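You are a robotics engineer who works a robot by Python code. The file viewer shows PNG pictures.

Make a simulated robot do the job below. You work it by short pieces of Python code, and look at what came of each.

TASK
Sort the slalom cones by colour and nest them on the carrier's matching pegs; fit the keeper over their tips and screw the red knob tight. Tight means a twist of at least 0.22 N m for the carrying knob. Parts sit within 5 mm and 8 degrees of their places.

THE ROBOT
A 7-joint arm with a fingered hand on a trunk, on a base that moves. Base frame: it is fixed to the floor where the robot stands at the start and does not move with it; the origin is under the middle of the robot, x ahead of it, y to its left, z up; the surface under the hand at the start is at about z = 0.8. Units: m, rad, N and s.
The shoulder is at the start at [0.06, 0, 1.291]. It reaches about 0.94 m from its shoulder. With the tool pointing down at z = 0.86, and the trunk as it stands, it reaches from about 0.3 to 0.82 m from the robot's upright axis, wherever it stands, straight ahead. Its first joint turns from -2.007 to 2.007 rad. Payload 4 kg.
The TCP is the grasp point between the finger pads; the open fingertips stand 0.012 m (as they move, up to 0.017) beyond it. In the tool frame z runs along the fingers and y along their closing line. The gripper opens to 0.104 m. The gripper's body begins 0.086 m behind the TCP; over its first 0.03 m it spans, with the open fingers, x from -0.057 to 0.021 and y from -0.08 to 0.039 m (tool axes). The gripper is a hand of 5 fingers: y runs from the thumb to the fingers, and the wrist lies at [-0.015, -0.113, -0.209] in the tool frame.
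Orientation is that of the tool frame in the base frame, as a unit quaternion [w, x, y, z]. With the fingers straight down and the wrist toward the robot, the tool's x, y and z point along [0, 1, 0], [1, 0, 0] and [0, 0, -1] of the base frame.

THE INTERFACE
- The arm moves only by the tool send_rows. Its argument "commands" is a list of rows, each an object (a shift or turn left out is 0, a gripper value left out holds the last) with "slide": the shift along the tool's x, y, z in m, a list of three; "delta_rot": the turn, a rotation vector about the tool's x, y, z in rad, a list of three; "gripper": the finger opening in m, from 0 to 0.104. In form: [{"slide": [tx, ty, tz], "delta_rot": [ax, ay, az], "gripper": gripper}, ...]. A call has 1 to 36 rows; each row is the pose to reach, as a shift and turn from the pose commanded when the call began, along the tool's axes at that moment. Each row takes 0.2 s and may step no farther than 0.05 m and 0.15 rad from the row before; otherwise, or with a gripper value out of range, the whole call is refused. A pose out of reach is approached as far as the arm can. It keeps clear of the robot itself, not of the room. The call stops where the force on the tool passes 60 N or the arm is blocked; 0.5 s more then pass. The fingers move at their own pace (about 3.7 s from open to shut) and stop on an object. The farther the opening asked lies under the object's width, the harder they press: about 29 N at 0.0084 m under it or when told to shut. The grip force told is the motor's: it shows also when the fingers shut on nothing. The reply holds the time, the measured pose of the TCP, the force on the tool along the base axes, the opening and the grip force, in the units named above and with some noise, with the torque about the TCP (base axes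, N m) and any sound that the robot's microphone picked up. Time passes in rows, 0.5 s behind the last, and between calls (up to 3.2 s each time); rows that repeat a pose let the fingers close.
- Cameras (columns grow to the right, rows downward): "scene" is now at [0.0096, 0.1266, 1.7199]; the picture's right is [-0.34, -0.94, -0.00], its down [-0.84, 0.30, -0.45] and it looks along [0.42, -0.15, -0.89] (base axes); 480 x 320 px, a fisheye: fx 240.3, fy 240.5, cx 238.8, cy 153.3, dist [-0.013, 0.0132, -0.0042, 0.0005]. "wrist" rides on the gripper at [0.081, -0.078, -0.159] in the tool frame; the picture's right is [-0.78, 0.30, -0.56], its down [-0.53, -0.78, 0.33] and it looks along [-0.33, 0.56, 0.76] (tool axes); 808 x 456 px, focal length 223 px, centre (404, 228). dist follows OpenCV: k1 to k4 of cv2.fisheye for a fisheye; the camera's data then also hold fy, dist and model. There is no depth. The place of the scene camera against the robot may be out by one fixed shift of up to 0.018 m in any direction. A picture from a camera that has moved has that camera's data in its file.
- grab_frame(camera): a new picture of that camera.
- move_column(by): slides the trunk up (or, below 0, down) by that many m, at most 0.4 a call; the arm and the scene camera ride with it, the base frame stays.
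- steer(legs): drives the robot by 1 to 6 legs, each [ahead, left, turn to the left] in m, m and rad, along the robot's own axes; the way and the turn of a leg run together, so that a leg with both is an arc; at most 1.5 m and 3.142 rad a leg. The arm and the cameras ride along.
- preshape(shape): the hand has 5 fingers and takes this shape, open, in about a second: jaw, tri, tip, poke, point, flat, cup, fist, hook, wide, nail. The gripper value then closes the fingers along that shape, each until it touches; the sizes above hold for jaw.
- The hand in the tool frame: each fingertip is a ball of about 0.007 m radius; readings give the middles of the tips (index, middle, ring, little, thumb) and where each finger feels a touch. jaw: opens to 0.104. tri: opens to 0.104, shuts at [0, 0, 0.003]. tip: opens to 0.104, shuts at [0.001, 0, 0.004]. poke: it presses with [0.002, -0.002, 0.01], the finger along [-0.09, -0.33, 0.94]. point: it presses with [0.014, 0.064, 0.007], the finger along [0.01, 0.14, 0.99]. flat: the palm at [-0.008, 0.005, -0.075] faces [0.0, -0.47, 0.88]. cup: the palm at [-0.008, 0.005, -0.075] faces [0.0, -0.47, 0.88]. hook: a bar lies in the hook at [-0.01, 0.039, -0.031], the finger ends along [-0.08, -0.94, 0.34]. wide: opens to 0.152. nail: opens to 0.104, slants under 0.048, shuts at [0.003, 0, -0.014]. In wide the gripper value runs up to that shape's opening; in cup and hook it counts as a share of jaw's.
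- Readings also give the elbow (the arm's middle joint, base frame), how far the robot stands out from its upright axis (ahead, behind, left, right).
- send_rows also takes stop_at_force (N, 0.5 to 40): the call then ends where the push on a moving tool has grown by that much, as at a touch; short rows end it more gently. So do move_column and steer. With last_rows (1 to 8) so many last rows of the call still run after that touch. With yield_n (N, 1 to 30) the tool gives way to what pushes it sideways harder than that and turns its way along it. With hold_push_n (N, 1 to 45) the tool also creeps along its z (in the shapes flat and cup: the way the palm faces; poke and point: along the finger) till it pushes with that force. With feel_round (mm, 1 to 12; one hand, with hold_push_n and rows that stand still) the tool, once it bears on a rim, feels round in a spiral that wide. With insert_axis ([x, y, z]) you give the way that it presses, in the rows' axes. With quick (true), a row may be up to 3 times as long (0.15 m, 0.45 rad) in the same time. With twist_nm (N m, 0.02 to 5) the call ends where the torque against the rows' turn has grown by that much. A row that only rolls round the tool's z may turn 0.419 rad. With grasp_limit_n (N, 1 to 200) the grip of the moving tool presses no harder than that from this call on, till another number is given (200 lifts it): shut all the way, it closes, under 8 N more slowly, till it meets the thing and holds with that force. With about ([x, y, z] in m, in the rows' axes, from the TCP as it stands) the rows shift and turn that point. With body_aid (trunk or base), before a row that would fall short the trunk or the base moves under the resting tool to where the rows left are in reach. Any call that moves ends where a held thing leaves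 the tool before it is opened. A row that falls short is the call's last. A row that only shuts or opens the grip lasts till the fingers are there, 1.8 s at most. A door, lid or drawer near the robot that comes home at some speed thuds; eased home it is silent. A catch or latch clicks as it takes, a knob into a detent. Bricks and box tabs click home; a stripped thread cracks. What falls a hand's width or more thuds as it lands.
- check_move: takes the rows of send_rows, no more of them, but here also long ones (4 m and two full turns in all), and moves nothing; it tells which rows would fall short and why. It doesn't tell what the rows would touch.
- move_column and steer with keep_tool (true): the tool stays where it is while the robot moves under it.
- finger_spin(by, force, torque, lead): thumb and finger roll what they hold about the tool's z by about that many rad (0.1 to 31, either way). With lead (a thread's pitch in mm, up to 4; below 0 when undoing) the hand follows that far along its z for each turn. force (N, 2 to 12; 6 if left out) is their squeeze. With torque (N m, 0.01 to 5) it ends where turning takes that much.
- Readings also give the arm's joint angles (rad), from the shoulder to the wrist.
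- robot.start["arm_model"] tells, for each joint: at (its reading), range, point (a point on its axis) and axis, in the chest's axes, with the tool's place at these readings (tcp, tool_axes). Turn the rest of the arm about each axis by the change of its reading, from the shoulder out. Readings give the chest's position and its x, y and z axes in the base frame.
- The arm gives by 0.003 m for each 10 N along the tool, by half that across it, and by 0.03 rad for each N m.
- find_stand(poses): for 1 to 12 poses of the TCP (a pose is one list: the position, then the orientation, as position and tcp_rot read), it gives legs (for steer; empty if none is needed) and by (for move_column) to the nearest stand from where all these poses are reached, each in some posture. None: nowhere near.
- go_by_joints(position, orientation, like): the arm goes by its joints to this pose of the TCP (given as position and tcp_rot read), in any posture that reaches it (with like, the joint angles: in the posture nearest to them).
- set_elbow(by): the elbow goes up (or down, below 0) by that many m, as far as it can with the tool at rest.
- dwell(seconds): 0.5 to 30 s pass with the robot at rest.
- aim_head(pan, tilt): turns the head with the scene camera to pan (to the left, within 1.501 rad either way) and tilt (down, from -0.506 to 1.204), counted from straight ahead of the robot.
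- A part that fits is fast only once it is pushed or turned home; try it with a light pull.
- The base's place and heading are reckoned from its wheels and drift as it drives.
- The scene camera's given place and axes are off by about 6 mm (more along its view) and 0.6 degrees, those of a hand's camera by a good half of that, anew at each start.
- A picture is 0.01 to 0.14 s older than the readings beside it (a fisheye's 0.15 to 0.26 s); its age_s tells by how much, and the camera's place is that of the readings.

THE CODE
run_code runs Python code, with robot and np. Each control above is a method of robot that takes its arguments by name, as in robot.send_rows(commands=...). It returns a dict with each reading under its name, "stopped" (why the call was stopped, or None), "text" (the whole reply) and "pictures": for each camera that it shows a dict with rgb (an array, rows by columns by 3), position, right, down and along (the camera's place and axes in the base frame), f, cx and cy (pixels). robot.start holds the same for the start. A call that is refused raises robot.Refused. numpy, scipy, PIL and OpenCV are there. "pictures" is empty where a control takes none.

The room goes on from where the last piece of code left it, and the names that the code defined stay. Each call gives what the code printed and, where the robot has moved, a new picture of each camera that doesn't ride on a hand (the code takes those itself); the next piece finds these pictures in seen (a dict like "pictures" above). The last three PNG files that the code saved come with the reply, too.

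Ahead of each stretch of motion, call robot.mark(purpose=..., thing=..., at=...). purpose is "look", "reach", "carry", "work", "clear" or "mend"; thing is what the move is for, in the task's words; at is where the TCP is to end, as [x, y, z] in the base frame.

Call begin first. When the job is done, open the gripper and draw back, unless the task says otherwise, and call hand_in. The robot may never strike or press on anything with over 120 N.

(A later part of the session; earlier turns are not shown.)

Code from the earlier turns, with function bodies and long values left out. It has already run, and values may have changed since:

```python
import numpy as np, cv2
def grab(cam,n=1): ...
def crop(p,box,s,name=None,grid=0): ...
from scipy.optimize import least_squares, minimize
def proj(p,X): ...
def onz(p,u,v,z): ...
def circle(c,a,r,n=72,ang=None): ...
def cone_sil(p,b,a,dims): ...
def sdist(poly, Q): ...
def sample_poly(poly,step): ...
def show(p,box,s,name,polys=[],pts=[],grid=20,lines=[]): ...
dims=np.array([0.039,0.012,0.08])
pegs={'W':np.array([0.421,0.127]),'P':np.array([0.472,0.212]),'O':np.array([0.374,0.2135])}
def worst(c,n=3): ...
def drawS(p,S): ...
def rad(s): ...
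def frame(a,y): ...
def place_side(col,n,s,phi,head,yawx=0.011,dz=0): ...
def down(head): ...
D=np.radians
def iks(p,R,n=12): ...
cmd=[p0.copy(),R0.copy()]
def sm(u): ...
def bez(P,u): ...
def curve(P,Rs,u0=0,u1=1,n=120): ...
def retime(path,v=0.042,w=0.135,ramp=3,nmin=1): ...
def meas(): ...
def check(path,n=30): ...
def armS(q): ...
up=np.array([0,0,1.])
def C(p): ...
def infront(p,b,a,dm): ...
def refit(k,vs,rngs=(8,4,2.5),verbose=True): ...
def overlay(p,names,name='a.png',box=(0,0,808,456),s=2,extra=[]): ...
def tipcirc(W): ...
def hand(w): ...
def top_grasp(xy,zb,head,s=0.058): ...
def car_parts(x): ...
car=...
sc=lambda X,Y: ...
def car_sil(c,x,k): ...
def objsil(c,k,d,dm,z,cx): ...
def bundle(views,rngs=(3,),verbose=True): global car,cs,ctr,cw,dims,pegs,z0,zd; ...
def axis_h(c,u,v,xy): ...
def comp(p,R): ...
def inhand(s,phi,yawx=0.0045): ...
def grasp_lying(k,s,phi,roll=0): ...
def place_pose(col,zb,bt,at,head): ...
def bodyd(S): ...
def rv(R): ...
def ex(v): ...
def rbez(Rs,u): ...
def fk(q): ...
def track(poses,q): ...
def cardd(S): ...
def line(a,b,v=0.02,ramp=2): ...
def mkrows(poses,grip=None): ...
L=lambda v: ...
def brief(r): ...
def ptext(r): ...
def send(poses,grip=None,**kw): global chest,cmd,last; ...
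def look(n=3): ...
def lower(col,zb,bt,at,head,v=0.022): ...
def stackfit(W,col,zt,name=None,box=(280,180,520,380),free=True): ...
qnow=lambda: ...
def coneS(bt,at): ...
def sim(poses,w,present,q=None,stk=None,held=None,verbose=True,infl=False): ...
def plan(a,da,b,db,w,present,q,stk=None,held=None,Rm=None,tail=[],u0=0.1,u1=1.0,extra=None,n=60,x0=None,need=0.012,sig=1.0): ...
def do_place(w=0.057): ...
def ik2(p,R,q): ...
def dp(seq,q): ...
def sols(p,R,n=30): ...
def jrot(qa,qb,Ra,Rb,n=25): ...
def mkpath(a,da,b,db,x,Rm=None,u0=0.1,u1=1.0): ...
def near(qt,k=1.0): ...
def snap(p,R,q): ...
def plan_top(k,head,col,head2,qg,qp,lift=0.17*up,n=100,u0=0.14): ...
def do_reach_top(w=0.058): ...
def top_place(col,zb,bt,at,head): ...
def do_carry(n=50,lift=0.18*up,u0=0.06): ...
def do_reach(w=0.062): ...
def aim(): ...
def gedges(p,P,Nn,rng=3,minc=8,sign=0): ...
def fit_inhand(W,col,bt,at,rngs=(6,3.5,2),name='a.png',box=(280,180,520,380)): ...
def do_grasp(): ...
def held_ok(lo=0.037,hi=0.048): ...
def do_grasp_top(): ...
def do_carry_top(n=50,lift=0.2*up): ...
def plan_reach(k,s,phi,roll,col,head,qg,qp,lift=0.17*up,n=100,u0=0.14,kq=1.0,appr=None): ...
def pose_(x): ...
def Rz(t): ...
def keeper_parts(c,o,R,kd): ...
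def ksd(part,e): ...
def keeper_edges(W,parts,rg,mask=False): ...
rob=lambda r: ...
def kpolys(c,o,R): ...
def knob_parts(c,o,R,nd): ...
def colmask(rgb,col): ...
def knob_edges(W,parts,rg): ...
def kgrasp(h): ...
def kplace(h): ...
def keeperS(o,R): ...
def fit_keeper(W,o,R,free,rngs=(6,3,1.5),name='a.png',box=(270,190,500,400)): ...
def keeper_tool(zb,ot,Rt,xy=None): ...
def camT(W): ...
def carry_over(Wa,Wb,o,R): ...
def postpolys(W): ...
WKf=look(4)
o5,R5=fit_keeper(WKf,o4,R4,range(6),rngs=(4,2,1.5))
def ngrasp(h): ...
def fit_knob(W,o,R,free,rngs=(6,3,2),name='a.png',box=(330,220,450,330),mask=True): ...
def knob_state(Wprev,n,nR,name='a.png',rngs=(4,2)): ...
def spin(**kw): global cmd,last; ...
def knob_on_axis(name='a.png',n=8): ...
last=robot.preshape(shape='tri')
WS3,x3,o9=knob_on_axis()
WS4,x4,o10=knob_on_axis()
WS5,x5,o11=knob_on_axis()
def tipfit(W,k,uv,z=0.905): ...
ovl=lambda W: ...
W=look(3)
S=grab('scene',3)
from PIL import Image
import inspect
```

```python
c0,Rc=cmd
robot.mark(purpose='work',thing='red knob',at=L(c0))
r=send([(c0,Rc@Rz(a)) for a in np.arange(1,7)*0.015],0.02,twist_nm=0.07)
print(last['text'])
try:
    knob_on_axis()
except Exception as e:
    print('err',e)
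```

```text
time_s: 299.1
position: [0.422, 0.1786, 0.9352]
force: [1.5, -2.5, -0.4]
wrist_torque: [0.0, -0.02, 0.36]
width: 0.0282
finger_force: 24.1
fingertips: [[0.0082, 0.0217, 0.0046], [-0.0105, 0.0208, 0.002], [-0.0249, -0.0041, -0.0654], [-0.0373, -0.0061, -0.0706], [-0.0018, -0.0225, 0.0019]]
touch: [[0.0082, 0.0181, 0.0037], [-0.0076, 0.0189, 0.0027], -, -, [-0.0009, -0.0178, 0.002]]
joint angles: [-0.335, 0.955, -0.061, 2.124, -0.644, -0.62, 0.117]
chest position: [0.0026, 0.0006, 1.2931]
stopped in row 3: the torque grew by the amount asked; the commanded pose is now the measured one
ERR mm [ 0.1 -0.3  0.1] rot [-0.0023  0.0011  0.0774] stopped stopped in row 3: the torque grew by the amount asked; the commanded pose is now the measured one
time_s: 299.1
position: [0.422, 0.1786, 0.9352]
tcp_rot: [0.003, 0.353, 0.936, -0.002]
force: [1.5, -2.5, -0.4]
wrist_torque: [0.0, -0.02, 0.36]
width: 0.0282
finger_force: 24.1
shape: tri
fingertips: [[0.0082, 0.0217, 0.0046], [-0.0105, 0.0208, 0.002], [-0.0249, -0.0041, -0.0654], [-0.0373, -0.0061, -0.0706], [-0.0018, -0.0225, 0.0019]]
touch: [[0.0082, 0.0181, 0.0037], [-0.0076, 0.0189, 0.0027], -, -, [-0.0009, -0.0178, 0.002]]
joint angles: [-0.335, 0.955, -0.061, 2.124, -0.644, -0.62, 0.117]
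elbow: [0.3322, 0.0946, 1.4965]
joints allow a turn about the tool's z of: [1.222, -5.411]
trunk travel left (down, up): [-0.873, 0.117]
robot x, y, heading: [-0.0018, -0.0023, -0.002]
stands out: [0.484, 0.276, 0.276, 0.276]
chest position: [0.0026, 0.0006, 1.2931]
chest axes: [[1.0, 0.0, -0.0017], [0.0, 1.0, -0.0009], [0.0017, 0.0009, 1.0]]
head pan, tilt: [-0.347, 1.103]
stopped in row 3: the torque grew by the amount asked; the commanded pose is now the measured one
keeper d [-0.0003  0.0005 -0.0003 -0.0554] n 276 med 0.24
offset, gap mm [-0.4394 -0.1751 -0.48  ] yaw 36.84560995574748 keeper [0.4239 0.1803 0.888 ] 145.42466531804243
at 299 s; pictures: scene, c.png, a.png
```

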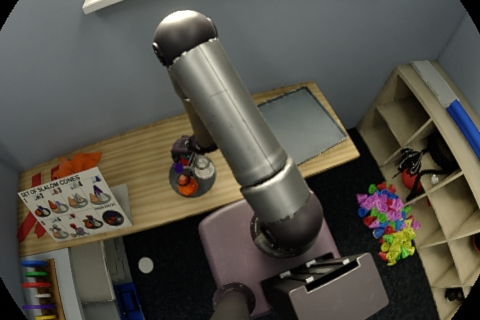

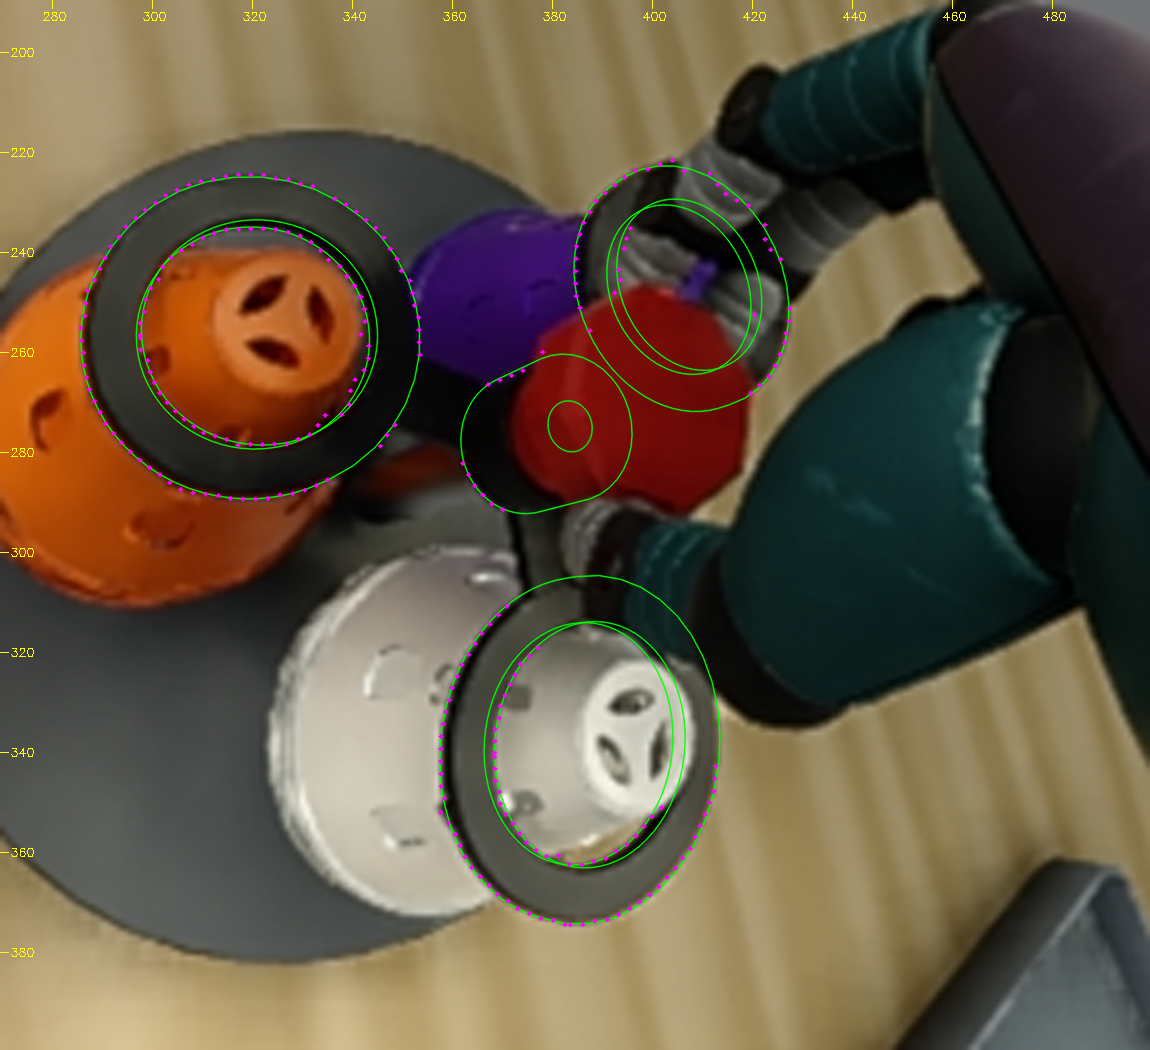

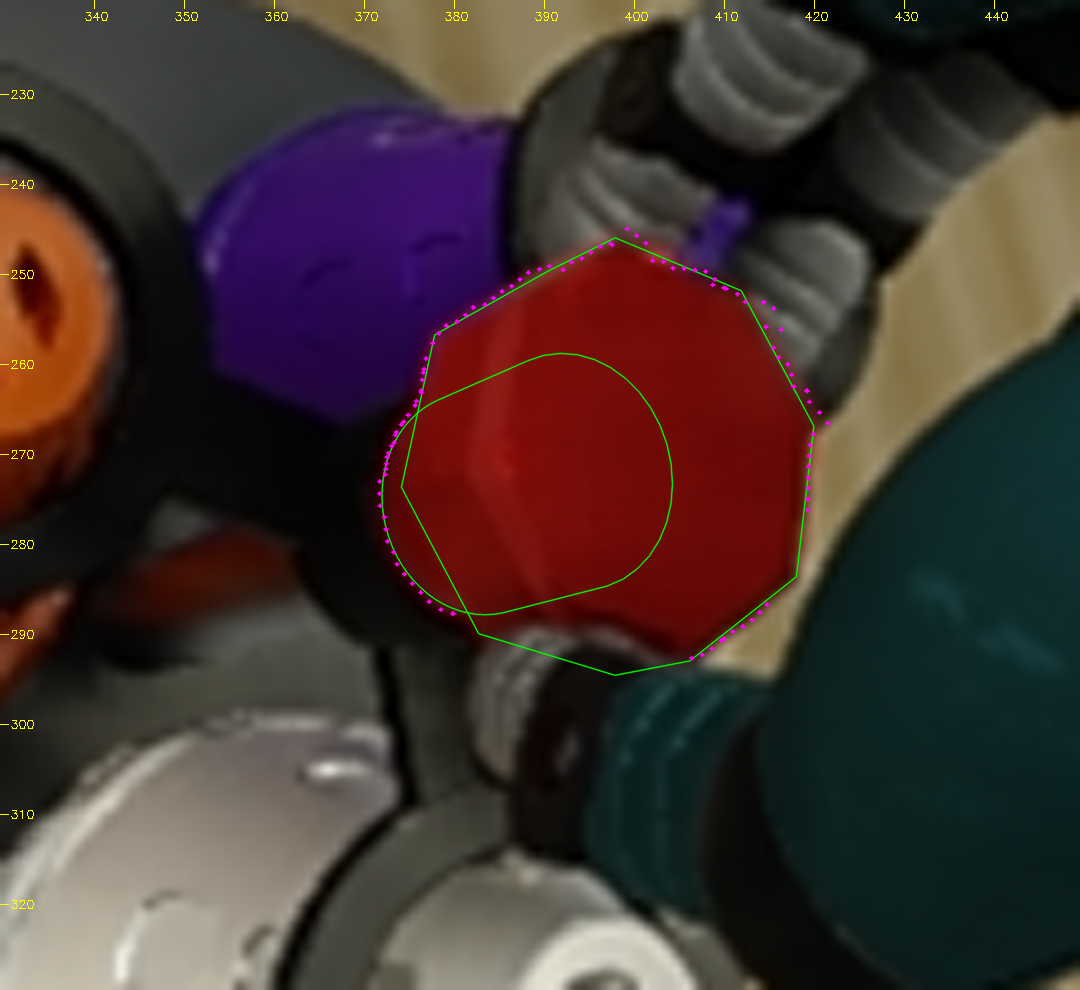

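```python
c0,Rc=cmd
end=np.array([0.41,0.03,1.05])
path=retime(curve([c0,c0+np.array([0,0,0.06]),np.array([0.418,0.14,1.045]),end],[Rc,down(D(35))],0.3,1.0),0.04,0.12,3)
for p,R in path: print(np.round(p,3), round(np.degrees(np.arctan2(R[1,1],R[0,1])),1), np.round(R[:,2],3))
print(check(path))
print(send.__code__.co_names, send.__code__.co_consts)
```

```text
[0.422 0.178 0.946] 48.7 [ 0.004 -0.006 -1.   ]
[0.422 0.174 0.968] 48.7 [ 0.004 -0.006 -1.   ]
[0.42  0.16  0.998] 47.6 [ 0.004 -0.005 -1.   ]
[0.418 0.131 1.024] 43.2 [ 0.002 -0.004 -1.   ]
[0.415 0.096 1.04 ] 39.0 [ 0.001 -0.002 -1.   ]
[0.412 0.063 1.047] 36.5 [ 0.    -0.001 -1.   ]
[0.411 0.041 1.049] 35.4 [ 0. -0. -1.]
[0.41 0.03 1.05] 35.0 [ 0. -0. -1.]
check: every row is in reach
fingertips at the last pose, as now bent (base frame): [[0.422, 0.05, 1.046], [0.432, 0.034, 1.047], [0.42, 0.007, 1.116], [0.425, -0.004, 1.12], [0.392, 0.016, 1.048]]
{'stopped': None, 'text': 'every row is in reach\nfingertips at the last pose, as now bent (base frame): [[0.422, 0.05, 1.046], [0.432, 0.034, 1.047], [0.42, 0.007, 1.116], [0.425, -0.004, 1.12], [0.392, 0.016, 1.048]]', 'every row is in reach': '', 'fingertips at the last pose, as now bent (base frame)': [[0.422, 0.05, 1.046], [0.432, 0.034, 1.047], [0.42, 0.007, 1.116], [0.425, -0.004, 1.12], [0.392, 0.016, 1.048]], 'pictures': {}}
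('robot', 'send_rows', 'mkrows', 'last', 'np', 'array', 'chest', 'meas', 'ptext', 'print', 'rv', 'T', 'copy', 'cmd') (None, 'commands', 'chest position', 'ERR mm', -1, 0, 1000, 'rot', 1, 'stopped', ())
at 299 s; pictures: scene
```

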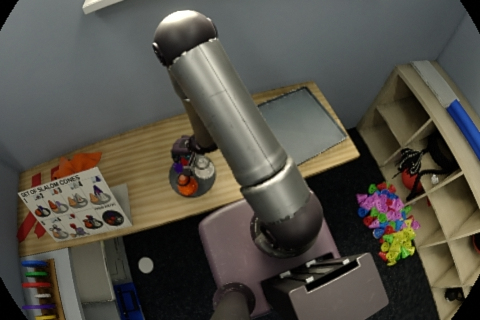

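```python
robot.mark(purpose='clear',thing='red knob',at=L(end))
send([tuple(cmd)],0.055)
if last['width']>0.045 and abs(last['wrist_torque'][2])<0.08:
    send(path,0.1)
W=look(4); S=grab('scene',4)
Image.fromarray(np.clip(W['rgb'],0,255).astype(np.uint8)).resize((1616,912),Image.LANCZOS).save('chk_w.png')
crop(S,(150,130,240,215),11,'chk_s.png')
```

```text
time_s: 300.7
position: [0.4217, 0.179, 0.9354]
force: [-0.1, -1.5, -0.4]
mean force: [0.44, -0.46, -0.09]
wrist_torque: [-0.01, -0.03, 0.0]
width: 0.0545
finger_force: 0.1
fingertips: [[0.0096, 0.034, 0.0043], [-0.0089, 0.0341, 0.0034], [-0.025, -0.008, -0.0558], [-0.0368, -0.0079, -0.0624], [-0.0008, -0.0358, 0.0023]]
joint angles: [-0.34, 0.955, -0.063, 2.126, -0.63, -0.62, 0.117]
chest position: [0.0023, 0.001, 1.2931]
ERR mm [-0.3  0.4  0.2] rot [-0.0019  0.0007 -0.007 ] stopped None
time_s: 302.8
position: [0.4075, 0.0296, 1.0504]
force: [-0.3, 0.3, -0.3]
wrist_torque: [0.02, -0.04, -0.01]
width: 0.0963
finger_force: 0.1
fingertips: [[0.0081, 0.0573, 0.0025], [-0.0077, 0.0574, 0.0038], [-0.025, -0.008, -0.0558], [-0.0379, -0.009, -0.0607], [0.0002, -0.0574, 0.0013]]
joint angles: [0.108, 0.517, -0.077, 2.354, -1.152, -0.522, 0.445]
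chest position: [0.0022, 0.0004, 1.2932]
ERR mm [-2.5 -0.4  0.4] rot [-0.0018  0.0009 -0.0032] stopped None
at 303 s; pictures: scene, chk_w.png, chk_s.png
```

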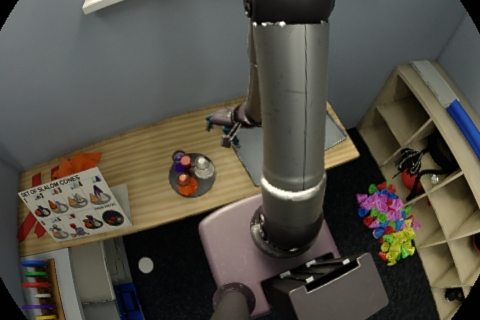

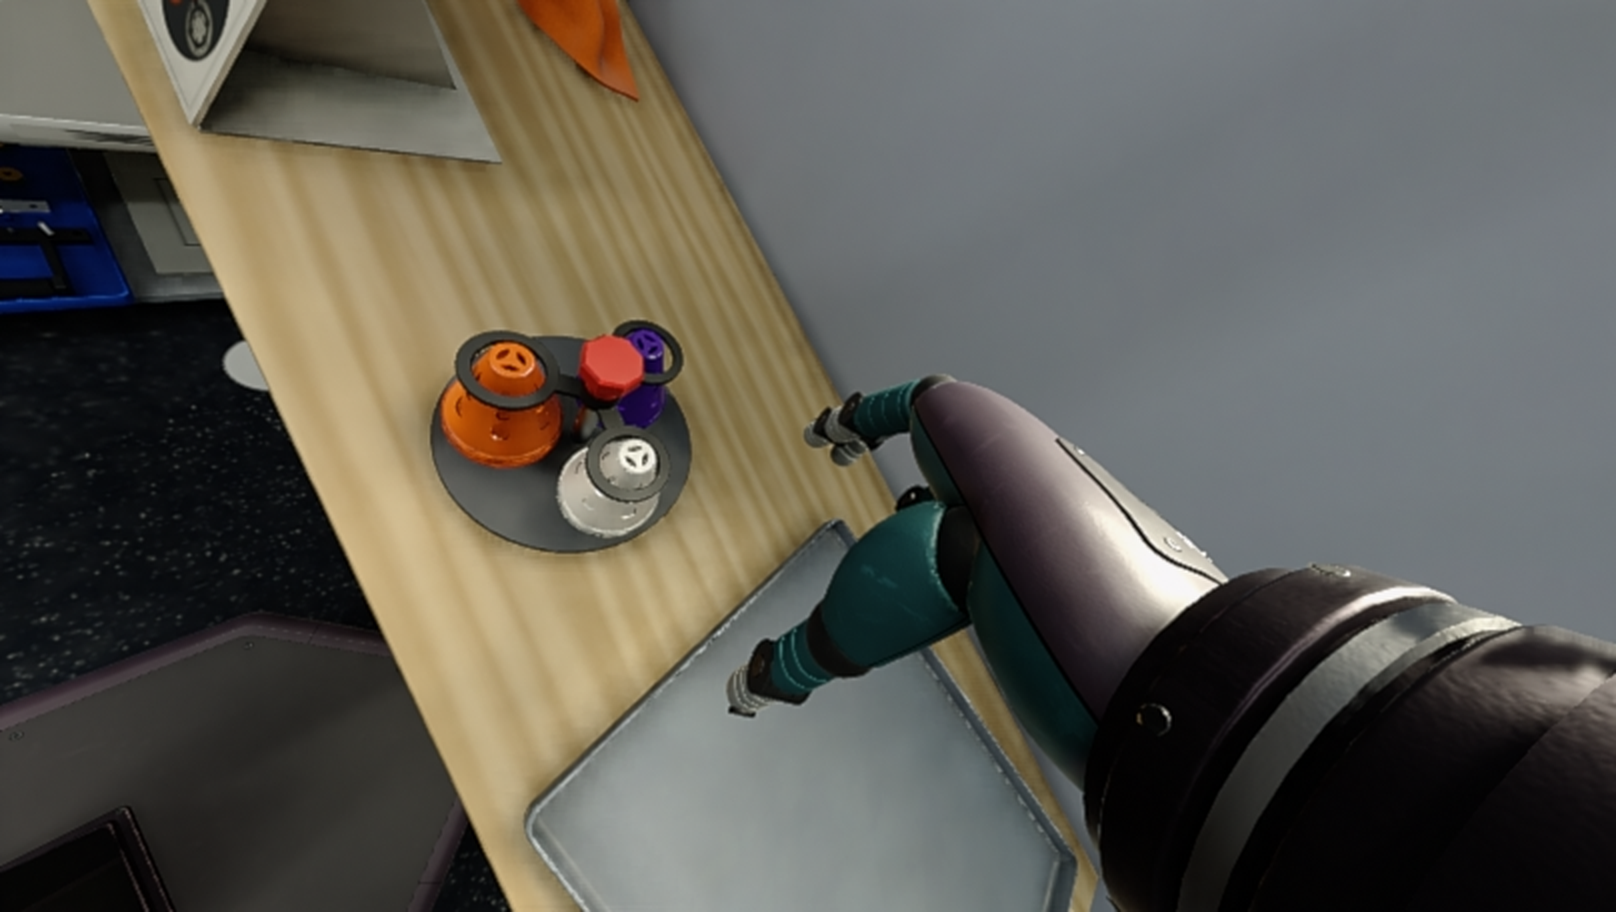

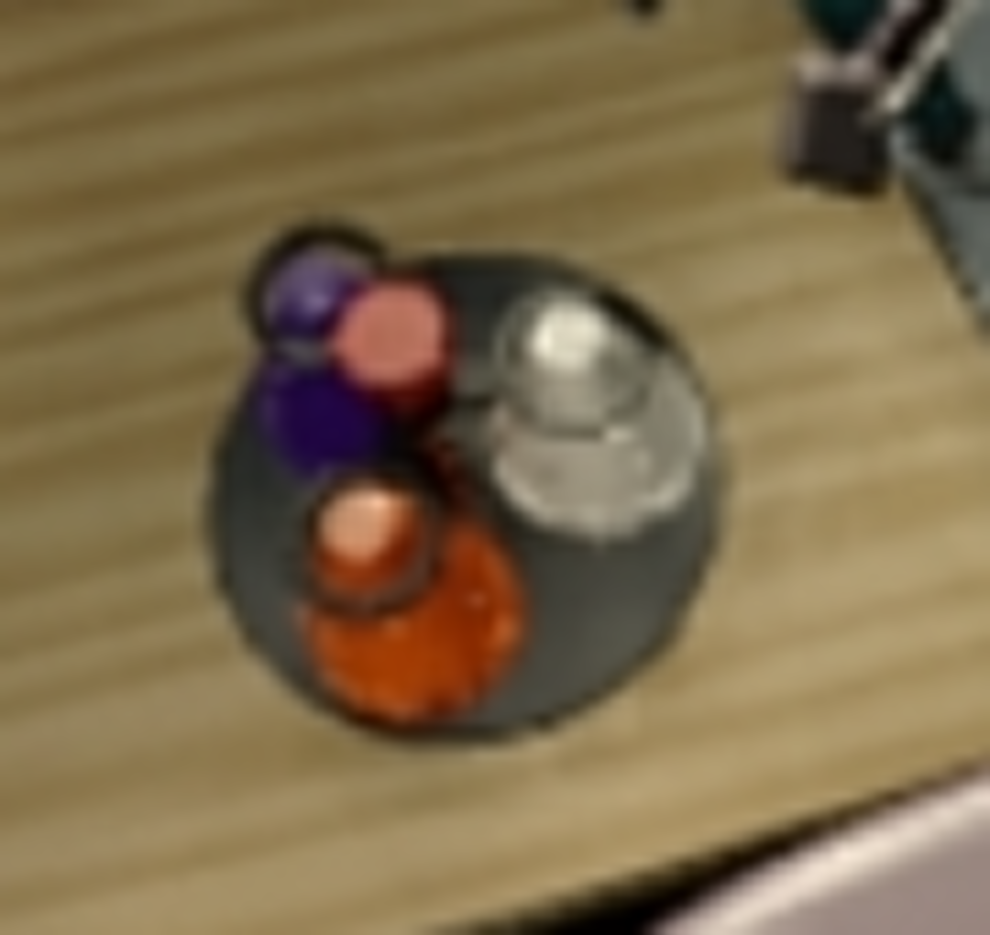

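```python
crop(W,(205,145,355,285),8,'f0.png')
try:
    o=ovl(W)
    show(W,(205,145,355,285),8,'f1.png',o)
except Exception as e:
    print('err',e)
```

```text
at 303 s; pictures: f0.png, f1.png
```

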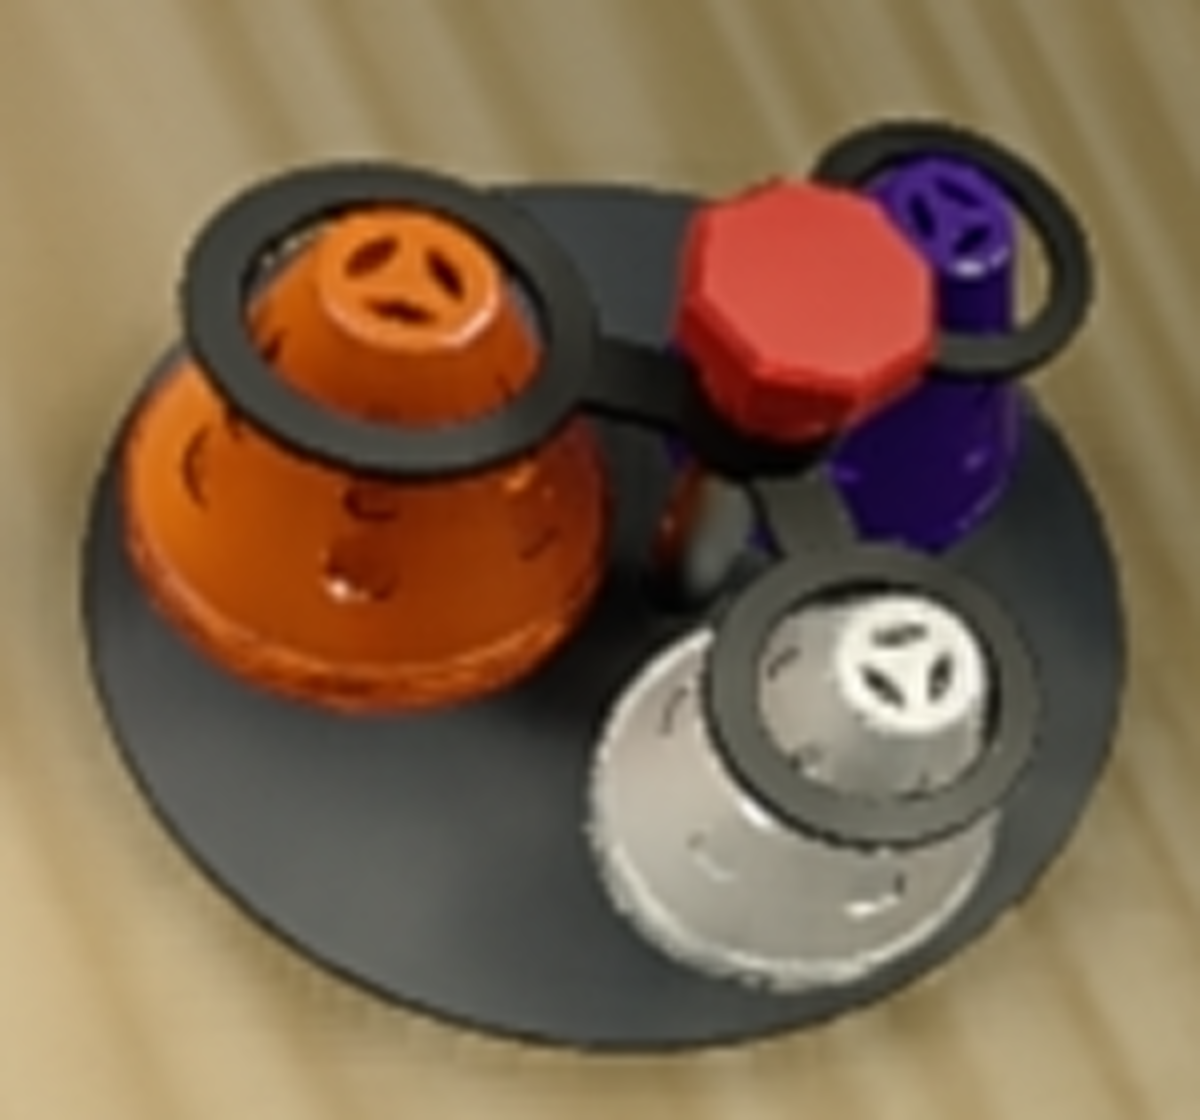

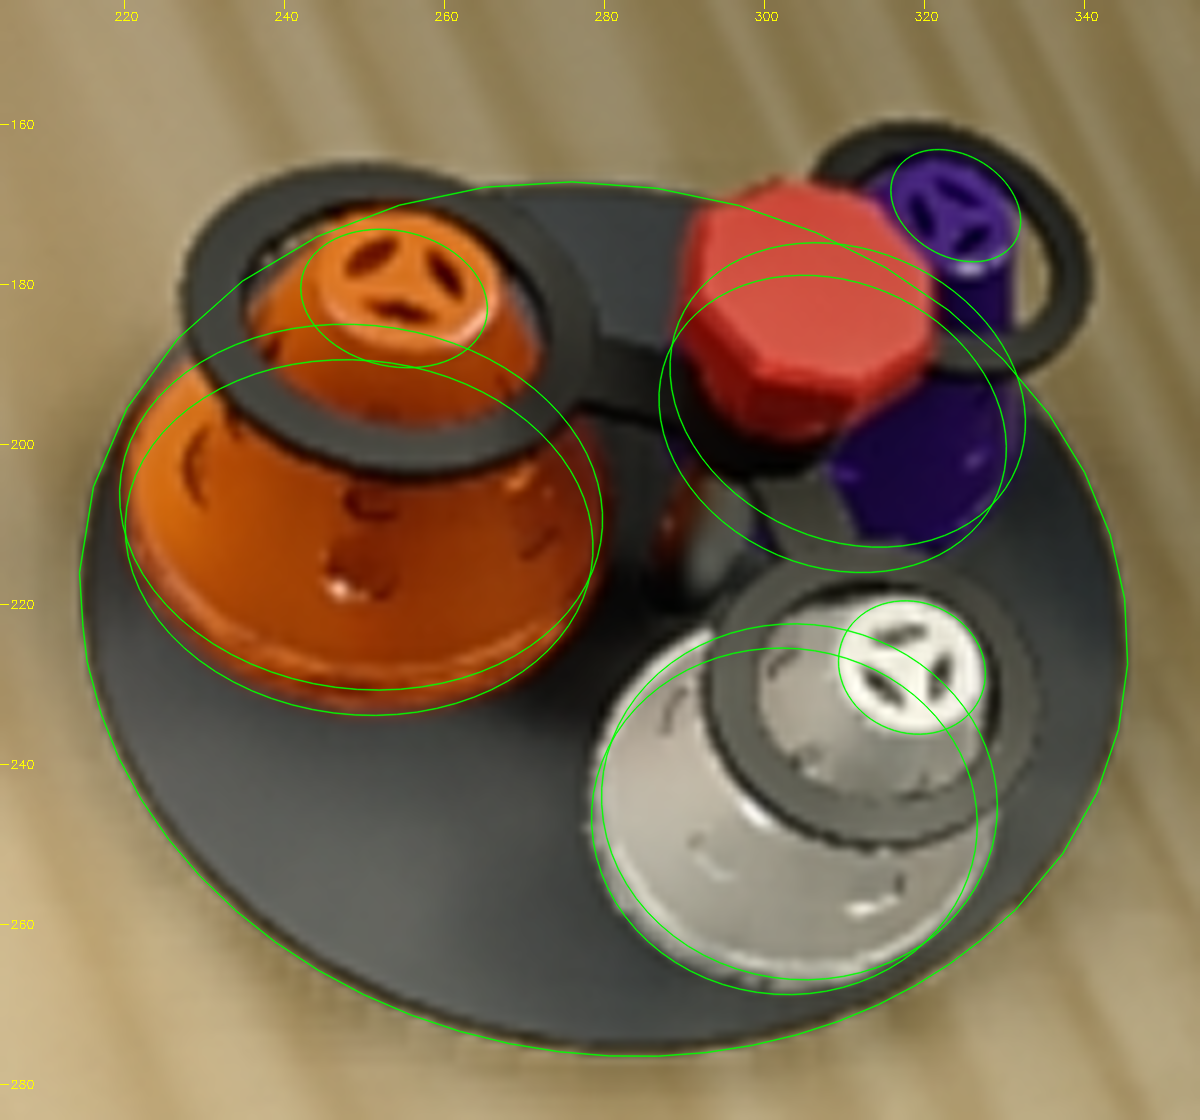

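```python
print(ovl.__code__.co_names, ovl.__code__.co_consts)
def ray(P,u,v):
    d=np.array(P['along'])+np.array(P['right'])*(u-P['cx'])/P['f']+np.array(P['down'])*(v-P['cy'])/P['f']
    return np.array(P['position']),d
def hit(P,u,v,z):
    o_,d=ray(P,u,v); return o_+d*(z-o_[2])/d[2]
for name,obs,mod,z in (('O',(409,279),(394,298),0.905),('W',(911,663),(912,667),0.904),('P',(951,215),(956,206),0.902)):
    a=hit(W,205+obs[0]/8,145+obs[1]/8,z); b=hit(W,205+mod[0]/8,145+mod[1]/8,z)
    print(name,np.round(a,4),np.round(b,4),np.round((a-b)*1000,1))
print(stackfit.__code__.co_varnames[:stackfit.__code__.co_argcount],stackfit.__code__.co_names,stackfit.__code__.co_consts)
```

```text
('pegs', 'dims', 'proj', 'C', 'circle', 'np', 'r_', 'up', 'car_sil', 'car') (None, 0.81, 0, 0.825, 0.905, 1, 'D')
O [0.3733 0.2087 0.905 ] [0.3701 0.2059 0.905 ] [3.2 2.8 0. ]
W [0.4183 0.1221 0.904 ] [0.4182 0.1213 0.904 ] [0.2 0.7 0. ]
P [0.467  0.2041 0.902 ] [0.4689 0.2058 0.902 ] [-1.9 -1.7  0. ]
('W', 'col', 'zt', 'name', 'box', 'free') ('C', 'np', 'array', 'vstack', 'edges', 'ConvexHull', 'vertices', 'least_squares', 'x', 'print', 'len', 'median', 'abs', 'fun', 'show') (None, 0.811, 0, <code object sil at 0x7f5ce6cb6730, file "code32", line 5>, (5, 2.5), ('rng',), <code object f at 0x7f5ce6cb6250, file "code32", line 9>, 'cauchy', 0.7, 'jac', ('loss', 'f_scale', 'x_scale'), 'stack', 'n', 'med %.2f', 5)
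at 303 s; pictures: none, as the robot has not moved
```

Request:
hand_in()

```text
Handed in.
```

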